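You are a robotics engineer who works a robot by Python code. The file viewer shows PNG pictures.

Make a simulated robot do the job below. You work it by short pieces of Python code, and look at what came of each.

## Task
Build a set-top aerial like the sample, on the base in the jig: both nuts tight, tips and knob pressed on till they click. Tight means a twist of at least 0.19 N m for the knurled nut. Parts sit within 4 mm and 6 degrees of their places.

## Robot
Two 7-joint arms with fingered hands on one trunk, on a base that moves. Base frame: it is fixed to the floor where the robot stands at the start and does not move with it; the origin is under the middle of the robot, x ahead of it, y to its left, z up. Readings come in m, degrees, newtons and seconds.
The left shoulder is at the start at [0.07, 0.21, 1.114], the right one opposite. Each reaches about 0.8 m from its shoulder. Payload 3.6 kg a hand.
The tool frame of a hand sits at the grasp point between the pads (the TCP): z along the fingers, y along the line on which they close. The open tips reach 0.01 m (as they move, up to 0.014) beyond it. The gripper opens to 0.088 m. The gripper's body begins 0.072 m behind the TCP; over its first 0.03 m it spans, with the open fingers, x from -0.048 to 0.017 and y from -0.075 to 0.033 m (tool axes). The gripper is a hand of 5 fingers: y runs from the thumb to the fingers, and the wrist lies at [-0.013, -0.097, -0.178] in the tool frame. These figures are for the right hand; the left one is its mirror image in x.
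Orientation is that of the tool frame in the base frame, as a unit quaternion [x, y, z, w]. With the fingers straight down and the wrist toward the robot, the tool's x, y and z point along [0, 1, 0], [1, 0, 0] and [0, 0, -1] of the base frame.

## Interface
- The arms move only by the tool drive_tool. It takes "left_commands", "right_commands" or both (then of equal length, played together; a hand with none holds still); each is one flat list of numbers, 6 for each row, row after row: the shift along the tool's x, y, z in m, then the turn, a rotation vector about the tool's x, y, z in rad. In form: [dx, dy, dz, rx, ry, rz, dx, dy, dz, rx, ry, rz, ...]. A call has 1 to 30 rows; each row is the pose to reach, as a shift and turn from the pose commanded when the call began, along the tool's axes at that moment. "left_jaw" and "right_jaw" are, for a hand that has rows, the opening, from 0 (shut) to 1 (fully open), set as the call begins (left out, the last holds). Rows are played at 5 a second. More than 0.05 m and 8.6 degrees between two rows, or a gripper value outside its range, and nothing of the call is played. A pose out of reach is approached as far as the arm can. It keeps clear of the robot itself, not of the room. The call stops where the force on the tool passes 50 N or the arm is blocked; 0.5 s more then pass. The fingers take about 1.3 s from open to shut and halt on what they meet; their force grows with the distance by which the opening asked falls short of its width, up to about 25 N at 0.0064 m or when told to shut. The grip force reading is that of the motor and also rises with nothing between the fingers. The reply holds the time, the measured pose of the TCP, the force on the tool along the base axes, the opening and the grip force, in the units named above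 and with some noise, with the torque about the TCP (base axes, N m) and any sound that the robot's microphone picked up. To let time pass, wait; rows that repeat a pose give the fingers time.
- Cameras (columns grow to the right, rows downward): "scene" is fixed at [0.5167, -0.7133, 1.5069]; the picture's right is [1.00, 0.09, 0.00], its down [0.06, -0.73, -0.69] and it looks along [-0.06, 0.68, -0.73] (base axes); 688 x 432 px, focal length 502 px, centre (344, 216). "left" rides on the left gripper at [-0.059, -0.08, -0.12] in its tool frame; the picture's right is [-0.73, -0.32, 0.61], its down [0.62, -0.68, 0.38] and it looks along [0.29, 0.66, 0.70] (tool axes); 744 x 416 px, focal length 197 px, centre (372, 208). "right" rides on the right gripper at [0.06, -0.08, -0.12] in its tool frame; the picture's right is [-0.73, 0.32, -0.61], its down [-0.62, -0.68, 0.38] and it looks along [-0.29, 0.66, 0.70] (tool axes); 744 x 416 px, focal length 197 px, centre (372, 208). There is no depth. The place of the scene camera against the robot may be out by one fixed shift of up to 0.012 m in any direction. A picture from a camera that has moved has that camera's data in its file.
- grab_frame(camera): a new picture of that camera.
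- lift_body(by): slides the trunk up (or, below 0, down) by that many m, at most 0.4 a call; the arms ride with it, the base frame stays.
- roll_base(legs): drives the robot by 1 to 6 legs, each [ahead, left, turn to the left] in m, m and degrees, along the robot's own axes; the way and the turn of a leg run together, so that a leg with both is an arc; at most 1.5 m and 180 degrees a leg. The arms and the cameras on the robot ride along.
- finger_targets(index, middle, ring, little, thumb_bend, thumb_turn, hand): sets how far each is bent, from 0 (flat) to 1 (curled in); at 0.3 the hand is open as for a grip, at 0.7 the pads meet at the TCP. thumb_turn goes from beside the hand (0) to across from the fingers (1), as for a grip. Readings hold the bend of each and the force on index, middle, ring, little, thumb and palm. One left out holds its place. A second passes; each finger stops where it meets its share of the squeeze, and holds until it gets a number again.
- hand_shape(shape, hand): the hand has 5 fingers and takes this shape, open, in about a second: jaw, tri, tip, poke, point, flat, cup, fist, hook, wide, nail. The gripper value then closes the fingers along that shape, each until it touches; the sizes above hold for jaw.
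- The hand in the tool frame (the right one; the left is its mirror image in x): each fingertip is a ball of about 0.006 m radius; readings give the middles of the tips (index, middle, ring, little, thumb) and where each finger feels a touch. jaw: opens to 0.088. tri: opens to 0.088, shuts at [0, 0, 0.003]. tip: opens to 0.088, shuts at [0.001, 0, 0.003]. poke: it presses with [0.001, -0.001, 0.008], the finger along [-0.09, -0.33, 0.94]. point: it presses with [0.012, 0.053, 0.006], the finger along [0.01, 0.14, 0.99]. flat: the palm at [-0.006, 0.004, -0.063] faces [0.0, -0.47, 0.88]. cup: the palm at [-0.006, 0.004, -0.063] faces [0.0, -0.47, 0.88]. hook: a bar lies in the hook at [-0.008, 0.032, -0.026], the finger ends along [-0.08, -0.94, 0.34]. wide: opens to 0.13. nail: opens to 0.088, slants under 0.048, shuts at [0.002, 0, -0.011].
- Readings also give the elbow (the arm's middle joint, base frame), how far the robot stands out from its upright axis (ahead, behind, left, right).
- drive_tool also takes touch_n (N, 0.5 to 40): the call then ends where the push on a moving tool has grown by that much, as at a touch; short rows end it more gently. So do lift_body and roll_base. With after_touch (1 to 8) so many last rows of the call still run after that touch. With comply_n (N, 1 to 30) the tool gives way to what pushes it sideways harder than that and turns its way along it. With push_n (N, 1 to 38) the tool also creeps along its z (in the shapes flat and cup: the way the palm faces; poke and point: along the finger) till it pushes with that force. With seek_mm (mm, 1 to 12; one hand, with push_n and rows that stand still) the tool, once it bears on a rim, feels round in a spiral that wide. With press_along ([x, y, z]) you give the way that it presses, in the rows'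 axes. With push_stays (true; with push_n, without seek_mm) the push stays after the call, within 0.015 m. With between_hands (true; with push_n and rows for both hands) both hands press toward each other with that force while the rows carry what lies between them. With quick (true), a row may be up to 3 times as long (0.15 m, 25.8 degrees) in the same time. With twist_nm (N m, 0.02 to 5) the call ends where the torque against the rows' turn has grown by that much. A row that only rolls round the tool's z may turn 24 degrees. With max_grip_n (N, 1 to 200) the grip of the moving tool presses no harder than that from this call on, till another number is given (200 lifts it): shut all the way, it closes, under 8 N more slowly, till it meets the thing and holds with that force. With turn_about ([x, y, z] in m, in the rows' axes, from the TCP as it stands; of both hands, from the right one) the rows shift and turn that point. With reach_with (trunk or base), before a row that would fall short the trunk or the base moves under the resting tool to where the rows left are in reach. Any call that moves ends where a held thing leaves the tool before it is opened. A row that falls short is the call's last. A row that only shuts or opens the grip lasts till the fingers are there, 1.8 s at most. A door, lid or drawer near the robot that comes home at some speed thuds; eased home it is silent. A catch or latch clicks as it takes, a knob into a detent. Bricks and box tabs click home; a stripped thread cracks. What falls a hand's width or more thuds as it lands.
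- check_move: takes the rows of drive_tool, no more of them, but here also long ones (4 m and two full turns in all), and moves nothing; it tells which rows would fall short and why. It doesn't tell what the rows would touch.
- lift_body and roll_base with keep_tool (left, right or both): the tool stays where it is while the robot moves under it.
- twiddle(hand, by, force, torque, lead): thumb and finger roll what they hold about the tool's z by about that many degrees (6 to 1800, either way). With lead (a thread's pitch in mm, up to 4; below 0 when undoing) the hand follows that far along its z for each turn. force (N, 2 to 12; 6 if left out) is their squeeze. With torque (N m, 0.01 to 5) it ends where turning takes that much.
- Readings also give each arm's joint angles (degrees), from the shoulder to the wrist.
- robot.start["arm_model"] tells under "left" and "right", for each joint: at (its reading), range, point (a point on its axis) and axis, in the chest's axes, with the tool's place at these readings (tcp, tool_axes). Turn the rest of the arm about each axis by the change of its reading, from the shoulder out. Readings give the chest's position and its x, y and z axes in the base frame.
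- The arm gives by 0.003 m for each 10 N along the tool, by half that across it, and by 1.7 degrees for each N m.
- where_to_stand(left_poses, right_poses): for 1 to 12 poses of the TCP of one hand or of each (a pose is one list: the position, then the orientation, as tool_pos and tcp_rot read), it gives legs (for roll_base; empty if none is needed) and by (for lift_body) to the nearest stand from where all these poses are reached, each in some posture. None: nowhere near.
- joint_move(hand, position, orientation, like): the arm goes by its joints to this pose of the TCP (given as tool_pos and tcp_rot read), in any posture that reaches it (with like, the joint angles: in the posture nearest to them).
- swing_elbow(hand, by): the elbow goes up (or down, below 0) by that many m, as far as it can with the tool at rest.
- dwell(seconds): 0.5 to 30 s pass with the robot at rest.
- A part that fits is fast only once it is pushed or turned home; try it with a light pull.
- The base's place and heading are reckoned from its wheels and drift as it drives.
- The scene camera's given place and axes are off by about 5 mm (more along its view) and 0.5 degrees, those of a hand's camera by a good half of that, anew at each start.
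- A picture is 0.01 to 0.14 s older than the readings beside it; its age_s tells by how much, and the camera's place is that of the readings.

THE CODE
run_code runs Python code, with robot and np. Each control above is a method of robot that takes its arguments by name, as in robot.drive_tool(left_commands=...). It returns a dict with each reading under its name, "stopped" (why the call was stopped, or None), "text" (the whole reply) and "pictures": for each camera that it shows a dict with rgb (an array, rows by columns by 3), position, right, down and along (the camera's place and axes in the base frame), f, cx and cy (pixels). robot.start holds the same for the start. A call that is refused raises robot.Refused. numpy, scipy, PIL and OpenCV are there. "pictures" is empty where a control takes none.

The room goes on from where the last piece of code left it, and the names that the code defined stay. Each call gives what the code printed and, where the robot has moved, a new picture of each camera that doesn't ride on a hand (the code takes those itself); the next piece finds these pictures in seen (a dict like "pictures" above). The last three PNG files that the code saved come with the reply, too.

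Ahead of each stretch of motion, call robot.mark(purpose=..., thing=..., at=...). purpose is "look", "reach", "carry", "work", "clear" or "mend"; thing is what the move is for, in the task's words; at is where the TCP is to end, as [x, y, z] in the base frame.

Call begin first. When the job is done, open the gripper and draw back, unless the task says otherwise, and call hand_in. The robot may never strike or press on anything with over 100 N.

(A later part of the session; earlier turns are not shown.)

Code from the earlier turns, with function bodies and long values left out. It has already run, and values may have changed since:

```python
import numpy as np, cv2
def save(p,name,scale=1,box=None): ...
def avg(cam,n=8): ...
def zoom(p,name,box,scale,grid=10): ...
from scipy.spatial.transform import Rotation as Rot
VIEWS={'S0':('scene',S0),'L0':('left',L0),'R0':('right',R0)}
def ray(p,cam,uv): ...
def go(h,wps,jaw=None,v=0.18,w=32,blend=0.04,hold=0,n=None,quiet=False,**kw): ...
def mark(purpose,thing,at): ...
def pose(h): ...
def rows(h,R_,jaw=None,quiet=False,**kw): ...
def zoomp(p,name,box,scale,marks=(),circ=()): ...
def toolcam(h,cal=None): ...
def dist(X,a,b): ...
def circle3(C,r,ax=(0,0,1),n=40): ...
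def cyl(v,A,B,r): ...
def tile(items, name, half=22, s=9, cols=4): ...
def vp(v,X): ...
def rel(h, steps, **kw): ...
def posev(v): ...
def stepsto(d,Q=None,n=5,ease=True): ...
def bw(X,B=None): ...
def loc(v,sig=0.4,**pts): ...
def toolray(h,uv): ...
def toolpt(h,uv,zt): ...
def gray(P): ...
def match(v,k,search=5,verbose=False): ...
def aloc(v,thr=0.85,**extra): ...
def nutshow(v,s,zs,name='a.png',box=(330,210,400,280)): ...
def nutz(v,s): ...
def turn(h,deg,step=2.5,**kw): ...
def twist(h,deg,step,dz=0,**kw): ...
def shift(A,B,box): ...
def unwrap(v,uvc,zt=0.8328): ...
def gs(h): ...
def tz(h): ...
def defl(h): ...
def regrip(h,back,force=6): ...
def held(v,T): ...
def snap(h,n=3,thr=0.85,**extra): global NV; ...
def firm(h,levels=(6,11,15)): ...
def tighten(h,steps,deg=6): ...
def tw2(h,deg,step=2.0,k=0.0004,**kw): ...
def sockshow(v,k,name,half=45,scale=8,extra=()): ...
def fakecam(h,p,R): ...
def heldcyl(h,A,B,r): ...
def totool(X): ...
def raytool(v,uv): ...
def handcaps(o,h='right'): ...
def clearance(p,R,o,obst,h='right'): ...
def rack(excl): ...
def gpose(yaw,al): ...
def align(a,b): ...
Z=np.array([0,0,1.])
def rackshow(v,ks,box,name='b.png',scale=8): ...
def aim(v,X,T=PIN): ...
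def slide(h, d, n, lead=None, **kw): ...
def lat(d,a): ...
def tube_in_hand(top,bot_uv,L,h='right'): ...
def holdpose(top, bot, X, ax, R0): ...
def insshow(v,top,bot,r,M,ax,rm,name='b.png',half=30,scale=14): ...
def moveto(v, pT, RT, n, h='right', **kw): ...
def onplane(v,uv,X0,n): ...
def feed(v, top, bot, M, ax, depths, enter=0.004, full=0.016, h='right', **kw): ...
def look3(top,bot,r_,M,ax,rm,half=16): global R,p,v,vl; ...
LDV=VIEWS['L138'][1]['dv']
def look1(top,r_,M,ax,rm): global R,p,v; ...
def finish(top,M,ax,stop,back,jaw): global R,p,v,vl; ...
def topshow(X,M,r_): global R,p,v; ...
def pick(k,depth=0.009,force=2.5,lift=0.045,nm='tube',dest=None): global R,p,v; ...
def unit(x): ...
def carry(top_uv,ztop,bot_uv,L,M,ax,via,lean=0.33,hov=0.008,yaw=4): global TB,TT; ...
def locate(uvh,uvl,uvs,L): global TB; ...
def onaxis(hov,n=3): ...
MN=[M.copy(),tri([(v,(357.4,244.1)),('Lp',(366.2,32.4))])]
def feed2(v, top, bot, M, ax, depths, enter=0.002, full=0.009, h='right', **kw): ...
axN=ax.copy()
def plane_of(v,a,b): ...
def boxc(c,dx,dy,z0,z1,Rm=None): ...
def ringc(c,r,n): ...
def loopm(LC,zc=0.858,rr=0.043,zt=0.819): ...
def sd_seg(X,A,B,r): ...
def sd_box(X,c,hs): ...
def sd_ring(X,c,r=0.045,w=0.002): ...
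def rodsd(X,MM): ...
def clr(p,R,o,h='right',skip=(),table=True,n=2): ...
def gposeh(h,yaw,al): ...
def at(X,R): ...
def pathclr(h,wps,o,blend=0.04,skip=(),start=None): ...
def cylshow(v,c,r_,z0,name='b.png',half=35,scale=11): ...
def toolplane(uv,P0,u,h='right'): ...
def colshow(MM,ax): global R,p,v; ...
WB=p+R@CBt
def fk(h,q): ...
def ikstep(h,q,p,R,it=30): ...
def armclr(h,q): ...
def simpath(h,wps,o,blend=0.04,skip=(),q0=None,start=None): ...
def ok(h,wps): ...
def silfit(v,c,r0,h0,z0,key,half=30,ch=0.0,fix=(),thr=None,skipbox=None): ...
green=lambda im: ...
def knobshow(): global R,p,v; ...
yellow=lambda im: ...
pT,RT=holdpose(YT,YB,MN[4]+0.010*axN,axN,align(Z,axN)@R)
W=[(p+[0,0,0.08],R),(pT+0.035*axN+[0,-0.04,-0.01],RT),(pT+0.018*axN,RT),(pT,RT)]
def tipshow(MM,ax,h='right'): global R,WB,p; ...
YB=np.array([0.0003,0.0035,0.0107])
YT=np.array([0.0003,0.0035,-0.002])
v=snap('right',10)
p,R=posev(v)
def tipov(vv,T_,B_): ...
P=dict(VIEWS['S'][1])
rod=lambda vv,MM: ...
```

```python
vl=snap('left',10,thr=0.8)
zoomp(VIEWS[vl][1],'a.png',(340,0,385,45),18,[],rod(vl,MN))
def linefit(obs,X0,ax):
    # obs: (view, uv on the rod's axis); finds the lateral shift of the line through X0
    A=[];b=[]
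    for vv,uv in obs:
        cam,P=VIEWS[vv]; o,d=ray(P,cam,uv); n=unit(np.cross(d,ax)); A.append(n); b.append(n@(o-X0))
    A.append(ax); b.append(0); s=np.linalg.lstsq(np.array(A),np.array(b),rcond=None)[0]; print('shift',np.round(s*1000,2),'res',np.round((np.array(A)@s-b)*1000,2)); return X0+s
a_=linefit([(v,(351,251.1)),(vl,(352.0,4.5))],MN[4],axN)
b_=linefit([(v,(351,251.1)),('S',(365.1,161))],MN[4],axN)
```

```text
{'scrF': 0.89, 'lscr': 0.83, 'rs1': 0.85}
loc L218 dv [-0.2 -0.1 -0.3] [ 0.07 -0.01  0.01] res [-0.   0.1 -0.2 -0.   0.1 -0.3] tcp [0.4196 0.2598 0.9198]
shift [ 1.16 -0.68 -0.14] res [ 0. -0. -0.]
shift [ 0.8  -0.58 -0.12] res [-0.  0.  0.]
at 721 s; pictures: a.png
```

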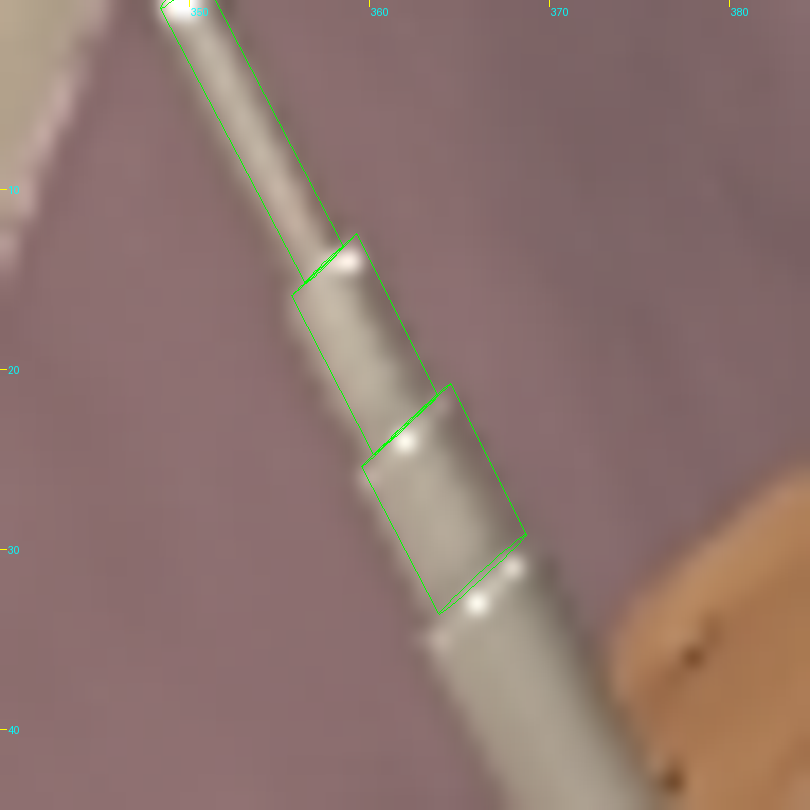

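```python
sh=np.array([0.0007,-0.0006,-0.0003]); MN0=[m.copy() for m in MN]; MN=[MN[0]]+[m+sh*k for m,k in zip(MN[1:],(0.7,0.8,0.9,1))]
YB=np.array([0.0006,0.0035,0.0116]); YT=np.array([0.0003,0.0035,-0.0022])
r=slide('right',aim(v,MN[4]+0.002*axN,YB),3,touch_n=2)
v=snap('right',8); tipshow(MN,axN); gs('right')
```

```text
right t 722.3 p [ 0.4911 -0.0974  0.9822] rd-p [0.6 0.5 1.1] yaw,rx,ry [19.87 12.64 -0.42] F [-0.1, 0.1, -0.5] T [0.03, -0.01, -0.04] open 0.0069 grip 2.6 [3.1, 0.0, 0.0, 0.1, 3.1, 0.0] q [113.6, 52.5, -109.7, 123.5, 70.2, -48.5, 65.8]
  > right joints allow a turn about the tool's z of: [130.0, -110.0]
{'scrN': 0.94, 'scrF': 0.92, 'rs1': 0.97}
loc R219 dv [ 0.2 -0.2  0.2] [0.01 0.03 0.01] res [-0.1  0.1  0.1 -0.   0.  -0.1] tcp [ 0.4915 -0.0974  0.9823]
bottom [-0.6  1.1  0.2] 1.2 axis [-0.    -0.239  0.971]
t 722.3 F [-0.1, 0.1, -0.5] mean [0.13, -0.07, 0.19] T [0.03, -0.01, -0.04] open 0.0069 grip 2.6 [3.1, 0.0, 0.0, 0.1, 3.1, 0.0] [[0.001, 0.0111, 0.004], [-0.007, -0.0032, -0.044], [-0.0002, -0.0092, 0.0016]] [[0.0009, 0.0069, 0.0033], None, None, None, [0.0005, -0.0042, 0.002]]
at 722 s; pictures: scene, b.png, a.png
```

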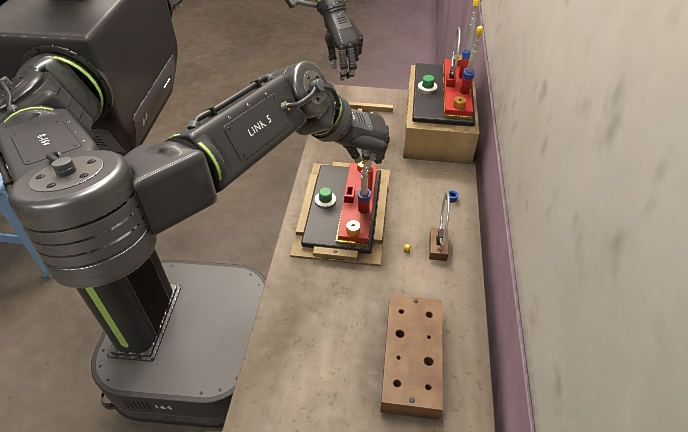

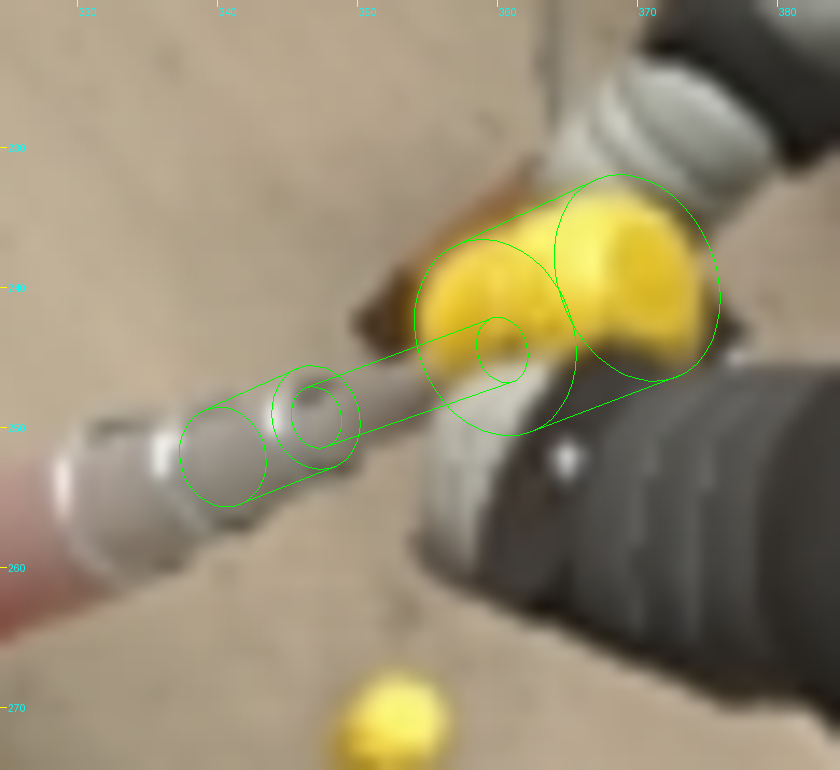

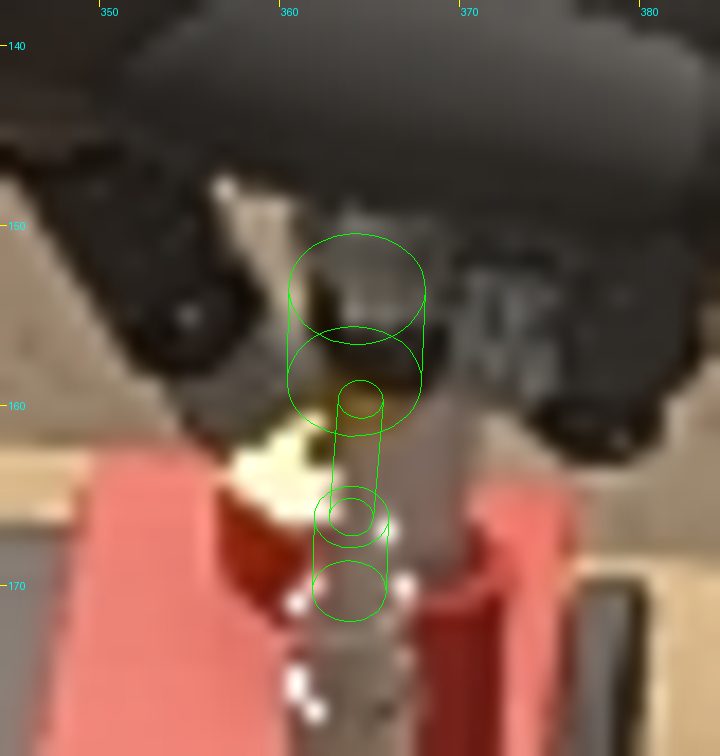

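```python
YB=np.array([0.0001,0.0029,0.0113]); YT=np.array([-0.0002,0.0029,-0.0024])
d=aim(v,MN[4]+[0,-0.0003,0]-0.006*axN,YB); l_=R.T@lat(R@d,axN); print(d,l_)
r=rows('right',[list(l_+(d-l_)*k)+[0,0,0] for k in (0,0.15,0.35,0.55,0.8,1)],touch_n=2)
v=snap('right',8); tipshow(MN,axN); gs('right')
vl=snap('left',6,thr=0.8); zoomp(VIEWS[vl][1],'c.png',(330,0,385,45),14,[],rod(vl,MN))
```

```text
[-0.001   0.0008  0.0074] [-0.001   0.0007 -0.    ]
right t 724.0 p [ 0.4918 -0.0961  0.9744] rd-p [1.9 0.3 1.4] yaw,rx,ry [19.78 12.69 -0.49] F [1.0, 0.3, 1.9] T [-0.01, -0.03, -0.01] open 0.0063 grip 2.8 [3.0, 0.1, 0.1, 0.0, 3.2, 0.0] q [112.5, 52.2, -109.9, 123.2, 68.8, -48.0, 66.5]
  > right joints allow a turn about the tool's z of: [130.0, -110.0]
{'scrN': 0.94, 'scrF': 0.92, 'rs1': 0.96}
loc R220 dv [ 1.3 -0.4  0.1] [ 0.03  0.07 -0.03] res [ 0.   0.2  0.1 -0.1  0.1 -0.2] tcp [ 0.4929 -0.0968  0.9753]
bottom [ 0.3 -0.5 -0.1] -5.6 axis [-0.002 -0.239  0.971]
t 724.0 F [1.0, 0.3, 1.9] mean [0.13, -0.07, 0.19] T [-0.01, -0.03, -0.01] open 0.0063 grip 2.8 [3.0, 0.1, 0.1, 0.0, 3.2, 0.0] [[0.0007, 0.011, 0.0026], [-0.007, -0.0032, -0.044], [0.0003, -0.0092, 0.0025]] [[0.0003, 0.0077, 0.0027], None, None, None, [0.0007, -0.004, 0.0034]]
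{'scrF': 0.89, 'lscr': 0.8, 'lscr2': 0.8, 'rs1': 0.84}
loc L221 dv [-0.2 -0.2 -0.5] [ 0.09 -0.03  0.02] res [ 0.   0.2 -0.3  0.2 -0.1 -0.3  0.3 -0.3] tcp [0.4195 0.2598 0.92  ]
at 724 s; pictures: scene, b.png, a.png, c.png
```

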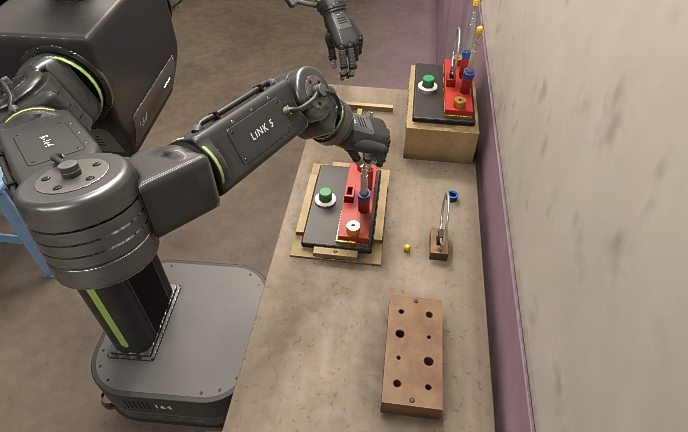

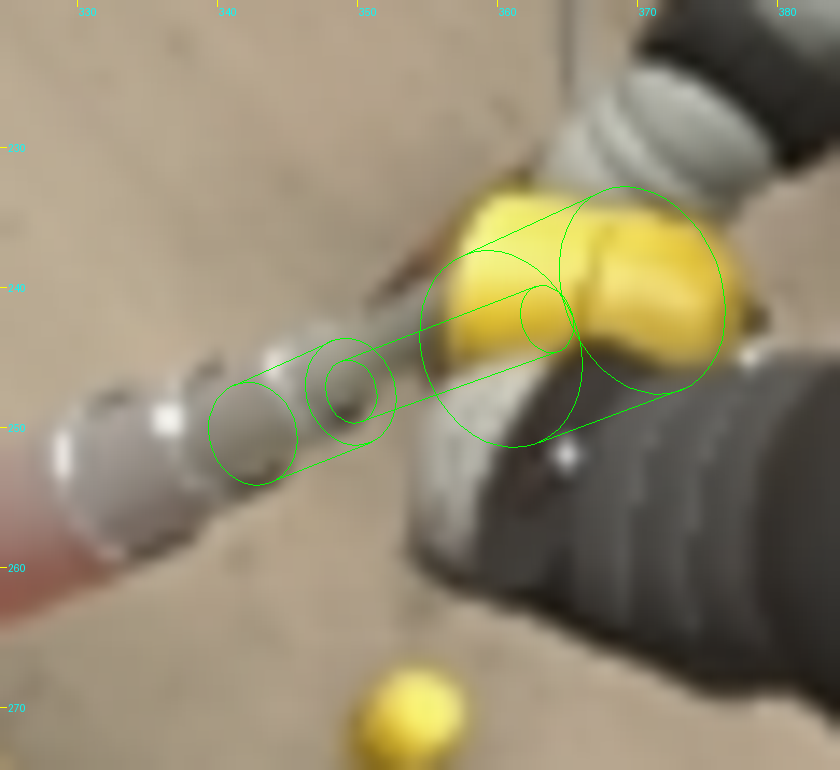

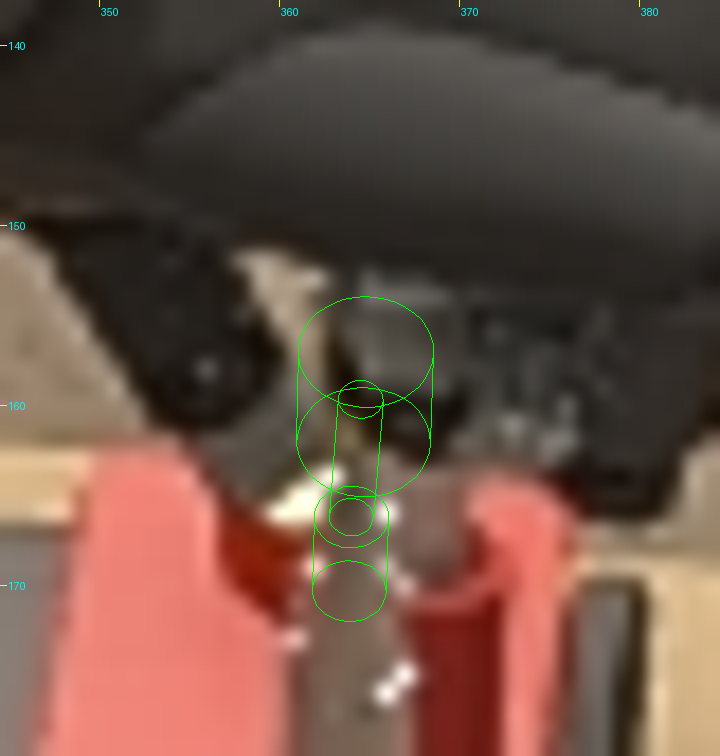

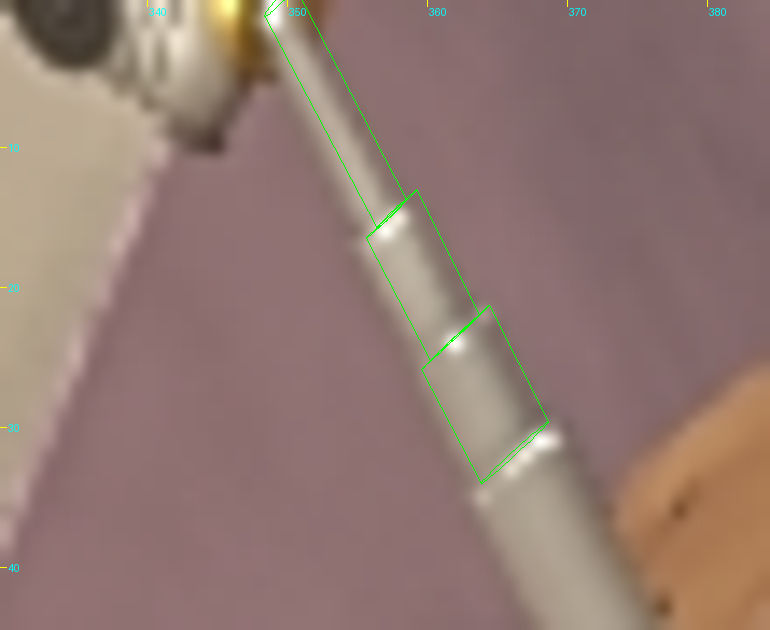

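```python
v=snap('right',16); p,R=posev(v)
def tipmodel(c,th,ph=0,Lb=0.0085,Lt=0.0055):
    u=Rot.from_rotvec([ph,th,0]).apply([0,0,1.]); return np.array(c)-Lt*u,np.array(c)+Lb*u
def tipov(vv,T_,B_):
    u=unit(T_-B_); return cyl(vv,B_+0.008*u,B_,0.0056)+[vp(vv,circle3(T_,0.0036,u)),vp(vv,circle3(B_,0.0025,u))]
B_=toolplane((358.8,239.6),np.array([0,0.003,0]),np.array([0,1.,0])); T_=toolplane((376.3,241.6),np.array([0,0.003,0]),np.array([0,1.,0])); print(B_,T_,np.linalg.norm(B_-T_),unit(B_-T_))
zoomp(VIEWS[v][1],'b.png',(338,224,386,262),20,[],[])
zoomp(VIEWS[v][1],'a.png',(338,224,386,262),20,[],tipov('_t',T_,B_))
vl=snap('left',16,thr=0.8); zoomp(VIEWS[vl][1],'c.png',(335,0,365,20),30,[],tipov(vl,p+R@T_,p+R@B_))
```

```text
{'scrN': 0.94, 'scrF': 0.92, 'rs1': 0.96}
loc R222 dv [ 1.3 -0.4  0.1] [ 0.03  0.07 -0.03] res [ 0.   0.2  0.1 -0.1  0.1 -0.2] tcp [ 0.4929 -0.0968  0.9753]
[0.0056 0.003  0.0072] [-0.0032  0.003  -0.0056] 0.015543517629745136 [0.567  0.     0.8237]
{'scrF': 0.89, 'rs1': 0.84}
loc L223 dv [-0.1 -0.2 -0.3] [0.09 0.   0.03] res [-0.1  0.2  0.2 -0.4] tcp [0.4195 0.2597 0.9198]
at 724 s; pictures: b.png, a.png, c.png
```

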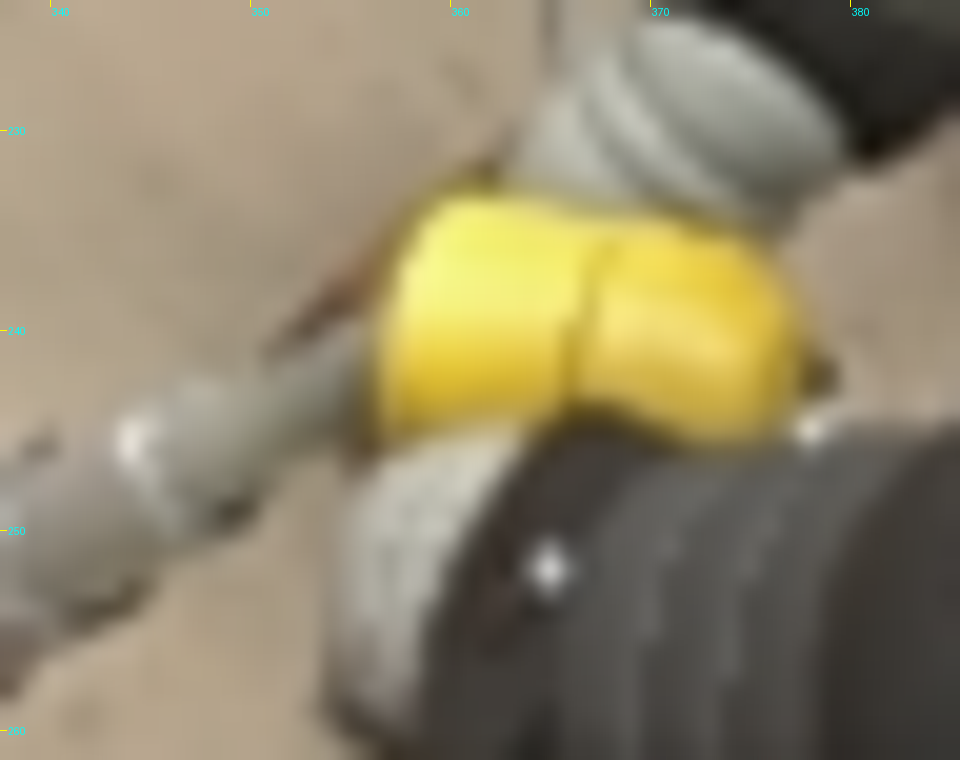

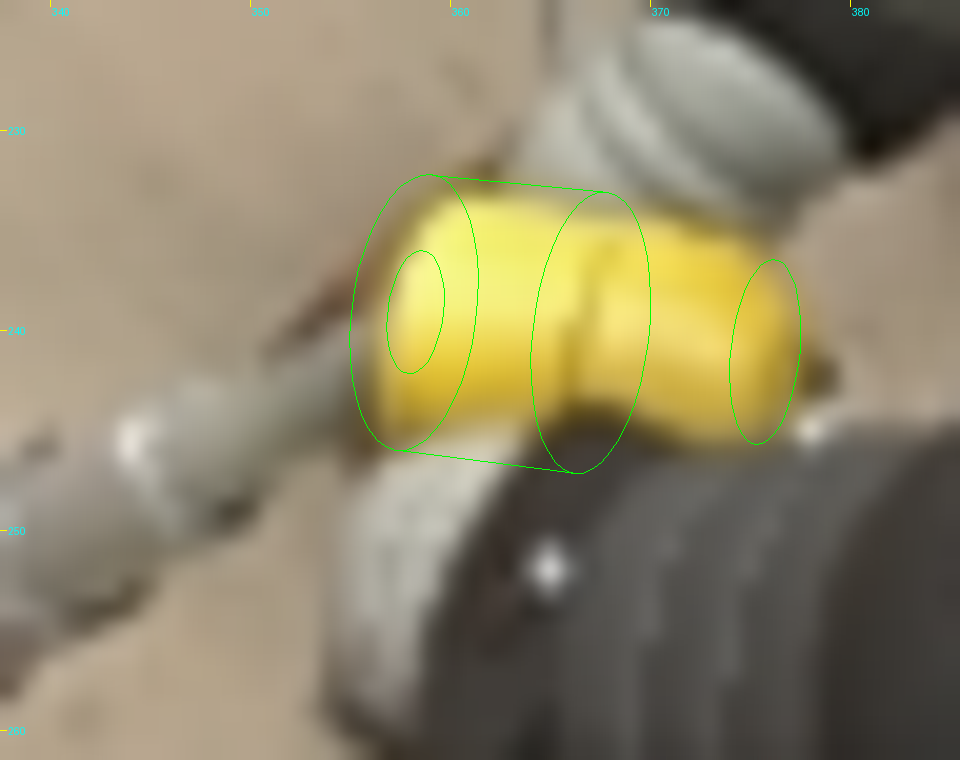

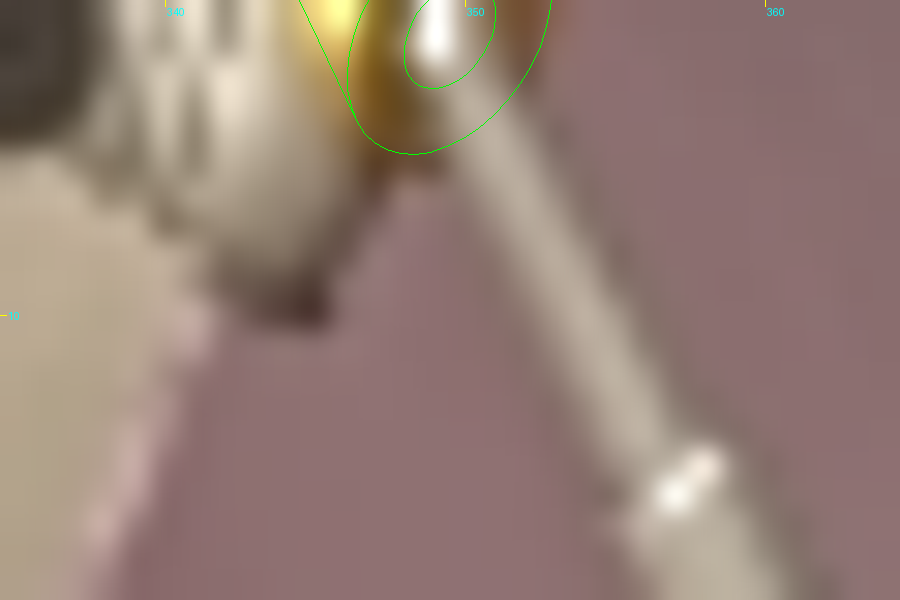

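```python
mark('mend','yellow tip',p+R@np.array([0.005,0,-0.0015]))
r=rows('right',[[0.001,0,-0.0005,0,0,0],[0.0022,0,-0.001,0,0,0],[0.0033,0,-0.0013,0,0,0]]); gs('right')
def tiplook():
    global v,vl,p,R
    v=snap('right',12); p,R=posev(v); zoomp(VIEWS[v][1],'b.png',(338,224,386,262),20,[],[]+cyl(v,MN[4],MN[3],0.002))
    vl=snap('left',12,thr=0.8); zoomp(VIEWS[vl][1],'c.png',(335,0,365,20),30,[],[])
tiplook()
```

```text
right t 725.0 p [ 0.493  -0.0949  0.9767] rd-p [-0.3  1.   1.2] yaw,rx,ry [19.72 12.65 -0.41] F [0.3, -1.6, 0.6] T [0.01, -0.01, 0.03] open 0.0063 grip 3.3 [3.0, 0.0, 0.1, 0.1, 3.0, 0.0] q [112.6, 52.0, -109.6, 123.5, 68.9, -48.4, 66.9]
  > right joints allow a turn about the tool's z of: [130.0, -110.0]
t 725.0 F [0.3, -1.6, 0.6] mean [0.13, -0.07, 0.19] T [0.01, -0.01, 0.03] open 0.0063 grip 3.3 [3.0, 0.0, 0.1, 0.1, 3.0, 0.0] [[0.0007, 0.011, 0.0026], [-0.007, -0.0032, -0.044], [0.0003, -0.0092, 0.0025]] [[0.0016, 0.0068, 0.0024], None, None, None, [-0.001, -0.0038, 0.0021]]
{'scrN': 0.94, 'scrF': 0.93, 'rs1': 0.96}
loc R224 dv [-0.8  0.3 -0.7] [-0.02 -0.06 -0.02] res [-0.2  0.1 -0.1  0.1  0.1 -0.2] tcp [ 0.4918 -0.0946  0.9766]
{'scrF': 0.89, 'lscr': 0.81, 'rs1': 0.84}
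loc L225 dv [-0.2 -0.1 -0.4] [ 0.06 -0.02  0.  ] res [ 0.   0.1 -0.3  0.1  0.2 -0.3] tcp [0.4196 0.2599 0.9199]
at 725 s; pictures: scene, b.png, c.png
```

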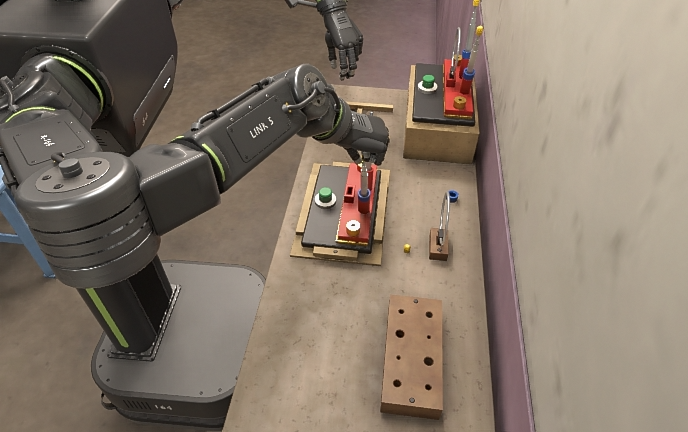

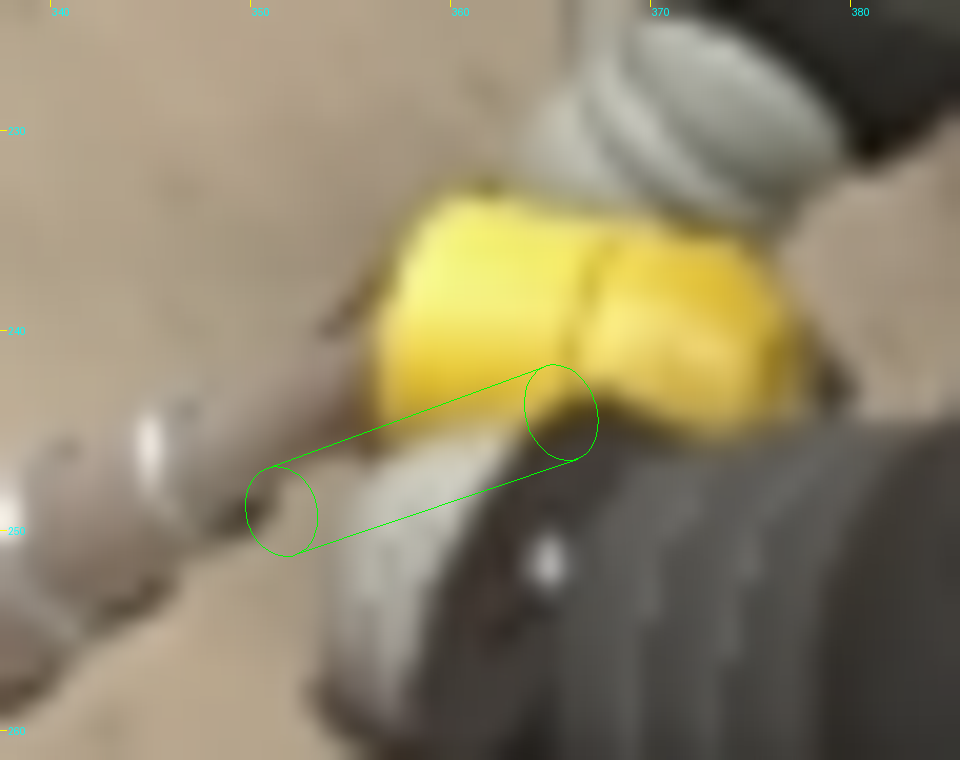

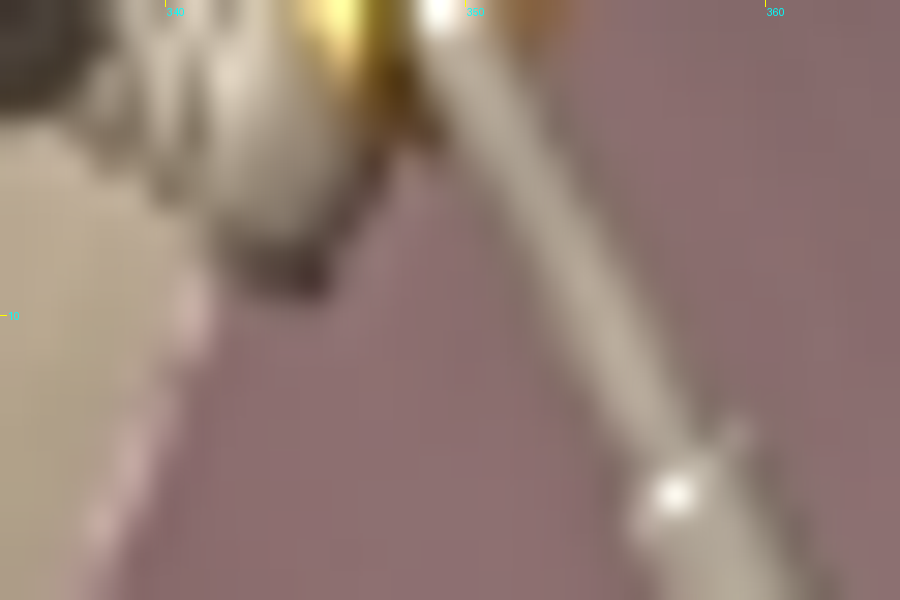

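```python
r=rows('right',[[0.0012,0,-0.0002,0,0,0],[0.0024,0,-0.0004,0,0,0],[0.0035,0,-0.0006,0,0,0],[0.0035,0,-0.0006,0,0,0]]); gs('right'); tiplook()
```

```text
right t 726.2 p [ 0.4905 -0.0903  0.979 ] rd-p [ 0.7 -0.5  0.2] yaw,rx,ry [19.81 12.78 -0.46] F [0.2, -0.3, 0.8] T [0.03, 0.0, -0.01] open 0.006 grip 2.8 [3.1, 0.0, 0.0, 0.0, 2.9, 0.1] q [112.7, 51.5, -109.3, 123.7, 68.7, -48.8, 67.5]
  > right joints allow a turn about the tool's z of: [130.0, -110.0]
t 726.2 F [0.2, -0.3, 0.8] mean [0.13, -0.07, 0.19] T [0.03, 0.0, -0.01] open 0.006 grip 2.8 [3.1, 0.0, 0.0, 0.0, 2.9, 0.1] [[0.0007, 0.011, 0.0026], [-0.007, -0.0032, -0.044], [0.0003, -0.0092, 0.0025]] [[0.0014, 0.0064, 0.0024], None, None, None, [0.0007, -0.0036, 0.0019]]
{'scrN': 0.95, 'scrF': 0.91, 'rs1': 0.97}
loc R226 dv [0.8 1.3 0.1] [-0.05  0.02 -0.05] res [ 0.2  0.4  0.1  0.  -0.2 -0.3] tcp [ 0.4905 -0.0919  0.9785]
{'scrF': 0.89, 'lscr': 0.83, 'rs1': 0.84}
loc L227 dv [-0.1 -0.2 -0.4] [ 0.07 -0.01  0.01] res [-0.   0.1 -0.2 -0.   0.1 -0.3] tcp [0.4196 0.2598 0.9198]
at 726 s; pictures: scene, b.png, c.png
```

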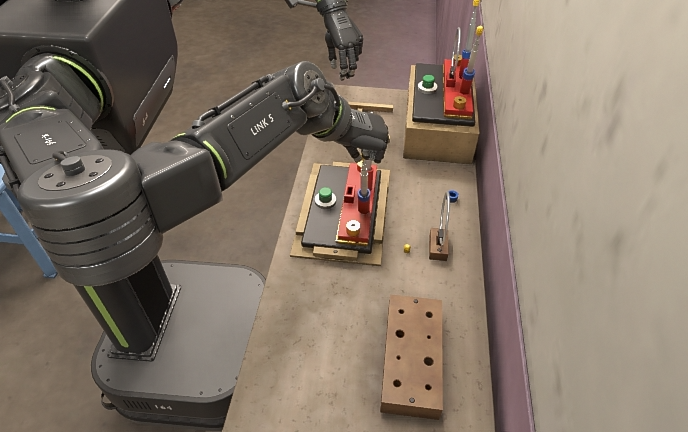

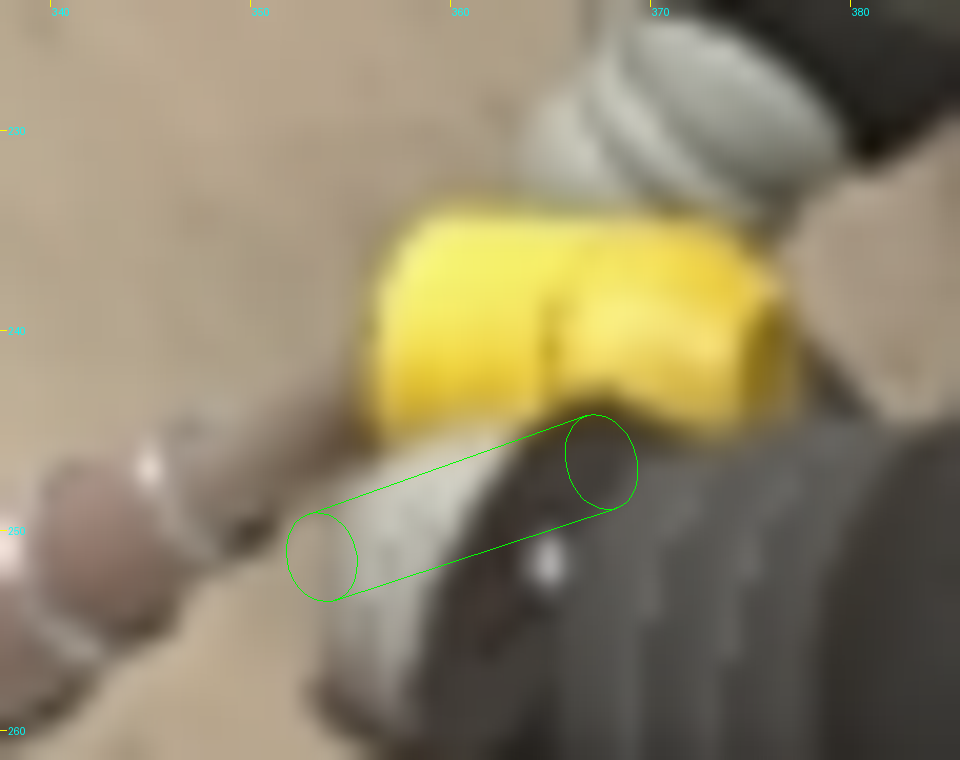

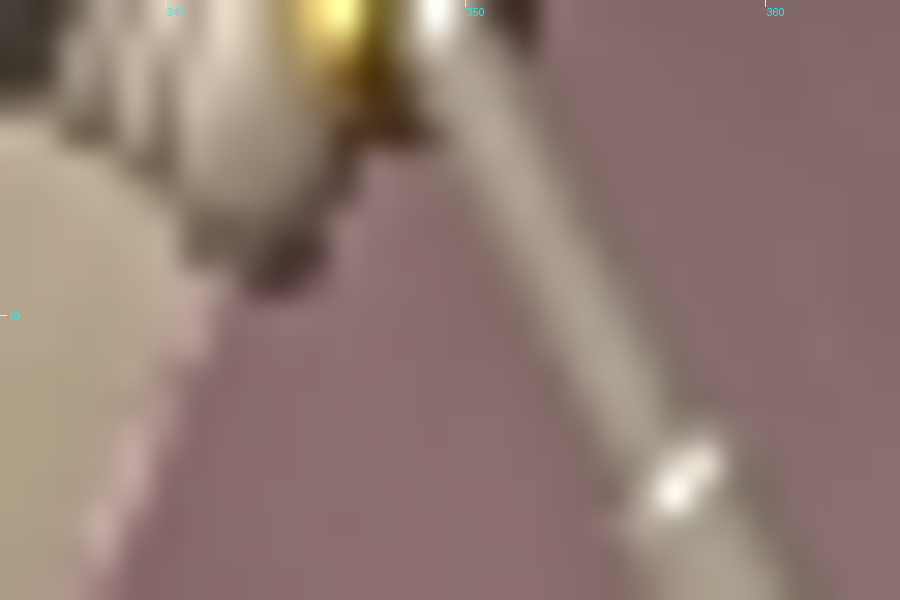

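```python
r=rows('right',[[0.001,0,-0.0001,0,0,0],[0.002,0,-0.0002,0,0,0]]+[[0.003,0,-0.0003,0,0,0]]*3); gs('right'); tiplook(); zoomp(VIEWS[v][1],'a.png',(270,215,390,295),8,[],rod(v,MN)+cyl(v,MN[1],MN[0],0.006))
```

```text
right t 727.3 p [ 0.489  -0.0885  0.98  ] rd-p [0.9 0.5 0.1] yaw,rx,ry [19.69 12.72 -0.46] F [0.3, -2.4, 1.6] T [-0.01, 0.01, 0.01] open 0.0054 grip 3.4 [3.3, 0.1, 0.1, 0.0, 2.9, 0.1] q [112.6, 51.1, -109.1, 123.8, 68.5, -49.1, 68.2]
  > right joints allow a turn about the tool's z of: [130.0, -120.0]
t 727.3 F [0.3, -2.4, 1.6] mean [1.07, -1.39, 0.74] T [-0.01, 0.01, 0.01] open 0.0054 grip 3.4 [3.3, 0.1, 0.1, 0.0, 2.9, 0.1] [[0.0007, 0.011, 0.0026], [-0.007, -0.0032, -0.044], [0.0014, -0.0092, 0.0023]] [[0.0009, 0.0068, 0.0026], None, None, None, [0.0006, -0.0045, 0.0032]]
{'scrN': 0.94, 'scrF': 0.92, 'rs1': 0.97}
loc R228 dv [0.5 0.5 0.7] [ 0.   -0.   -0.06] res [ 0.2  0.3  0.1  0.1 -0.3 -0.3] tcp [ 0.4895 -0.0891  0.9795]
{'scrF': 0.89, 'lscr': 0.82, 'rs1': 0.86}
loc L229 dv [-0.2 -0.2 -0.4] [ 0.06 -0.01  0.01] res [-0.   0.1 -0.2 -0.   0.2 -0.2] tcp [0.4197 0.2596 0.9198]
at 727 s; pictures: scene, b.png, c.png, a.png
```

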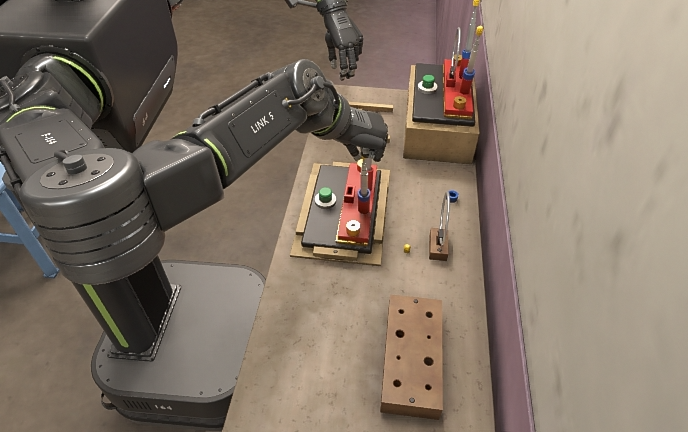

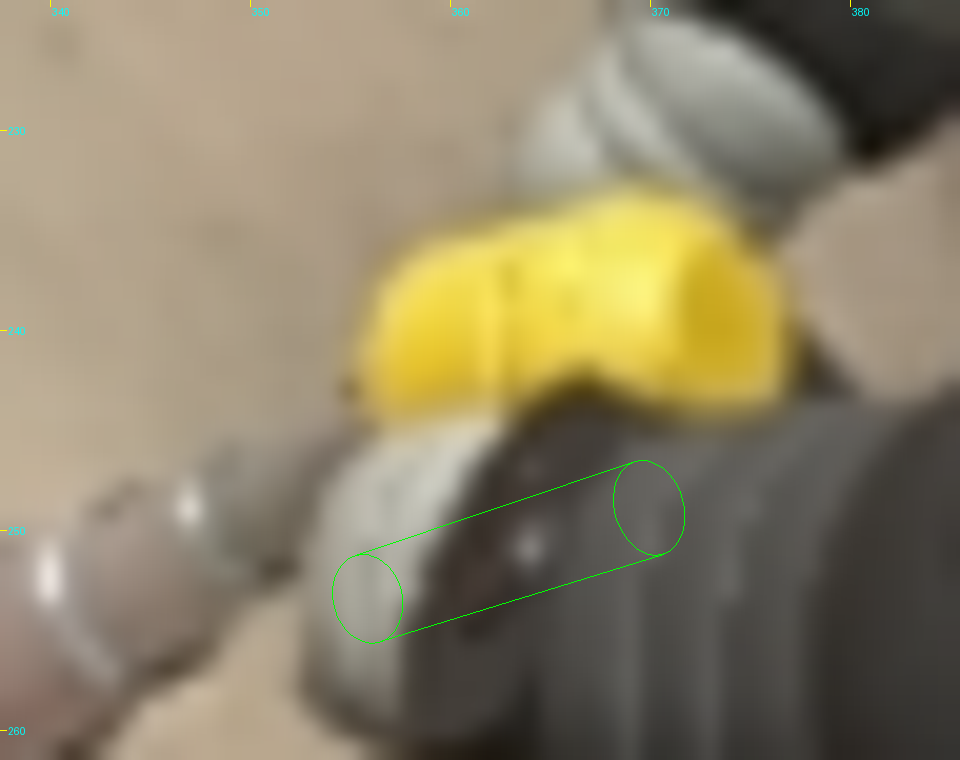

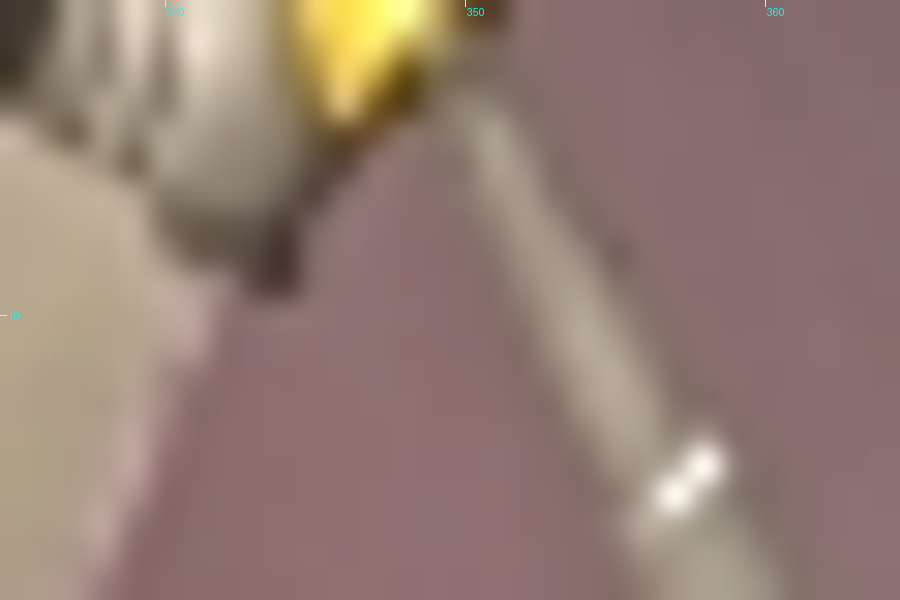

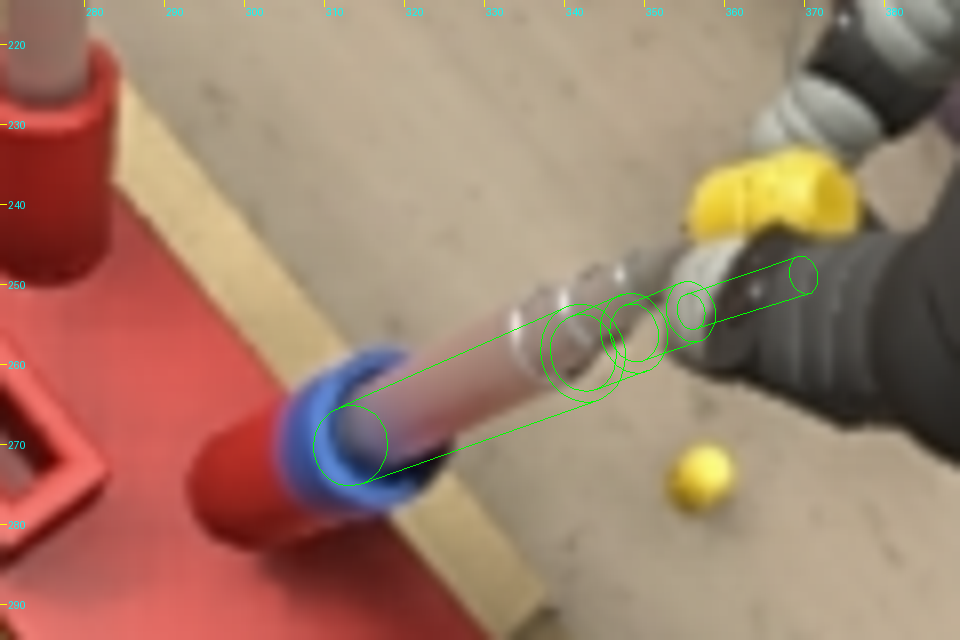

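```python
mark('work','yellow tip',p+R@np.array([0,0,0.006]))
r=rows('right',[[0.0006,0,0.0005,0,0,0],[0.0008,0,0.0015,0,0,0],[0.0006,0,0.0028,0,0,0],[0.0003,0,0.004,0,0,0],[0.0,0,0.005,0,0,0]],touch_n=2.5); gs('right'); tiplook(); zoomp(VIEWS[vl][1],'a.png',(330,0,385,45),14,[],[])
```

```text
right t 729.0 p [ 0.4905 -0.0878  0.9767] rd-p [0.2 1.2 1.9] yaw,rx,ry [19.79 12.57 -0.42] F [-0.5, -1.3, 1.7] T [-0.02, 0.04, -0.03] open 0.0068 grip 2.9 [3.3, 0.0, 0.1, 0.0, 3.3, 0.0] q [112.2, 50.9, -109.0, 123.6, 68.2, -49.0, 68.4]
STOPPED stopped in row 5 (right hand): the force on the tool changed by as much as was asked; the commanded pose now lies on the row's line, as far along as the tool got
  > right joints allow a turn about the tool's z of: [130.0, -120.0]
  > stopped in row 5 (right hand): the force on the tool changed by as much as was asked; the commanded pose now lies on the row's line, as far along as the tool got
t 729.0 F [-0.5, -1.3, 1.7] mean [1.07, -1.39, 0.74] T [-0.02, 0.04, -0.03] open 0.0068 grip 2.9 [3.3, 0.0, 0.1, 0.0, 3.3, 0.0] [[0.0007, 0.011, 0.0026], [-0.007, -0.0032, -0.044], [0.0014, -0.0092, 0.0023]] [[0.0008, 0.0067, 0.0031], None, None, None, [-0.0003, -0.0041, 0.0036]]
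{'scrN': 0.95, 'scrF': 0.93, 'rs1': 0.96}
loc R230 dv [-0.2 -0.4 -0.3] [ 0.02 -0.02  0.01] res [-0.   0.1 -0.  -0.1  0.  -0.1] tcp [ 0.4904 -0.0873  0.977 ]
{'scrF': 0.89, 'lscr': 0.82, 'lscr2': 0.81, 'rs1': 0.88}
loc L231 dv [-0.2 -0.2 -0.4] [ 0.07 -0.03  0.01] res [ 0.   0.2 -0.3  0.2 -0.1 -0.4  0.2 -0.2] tcp [0.4196 0.2598 0.9199]
at 729 s; pictures: scene, b.png, c.png, a.png
```

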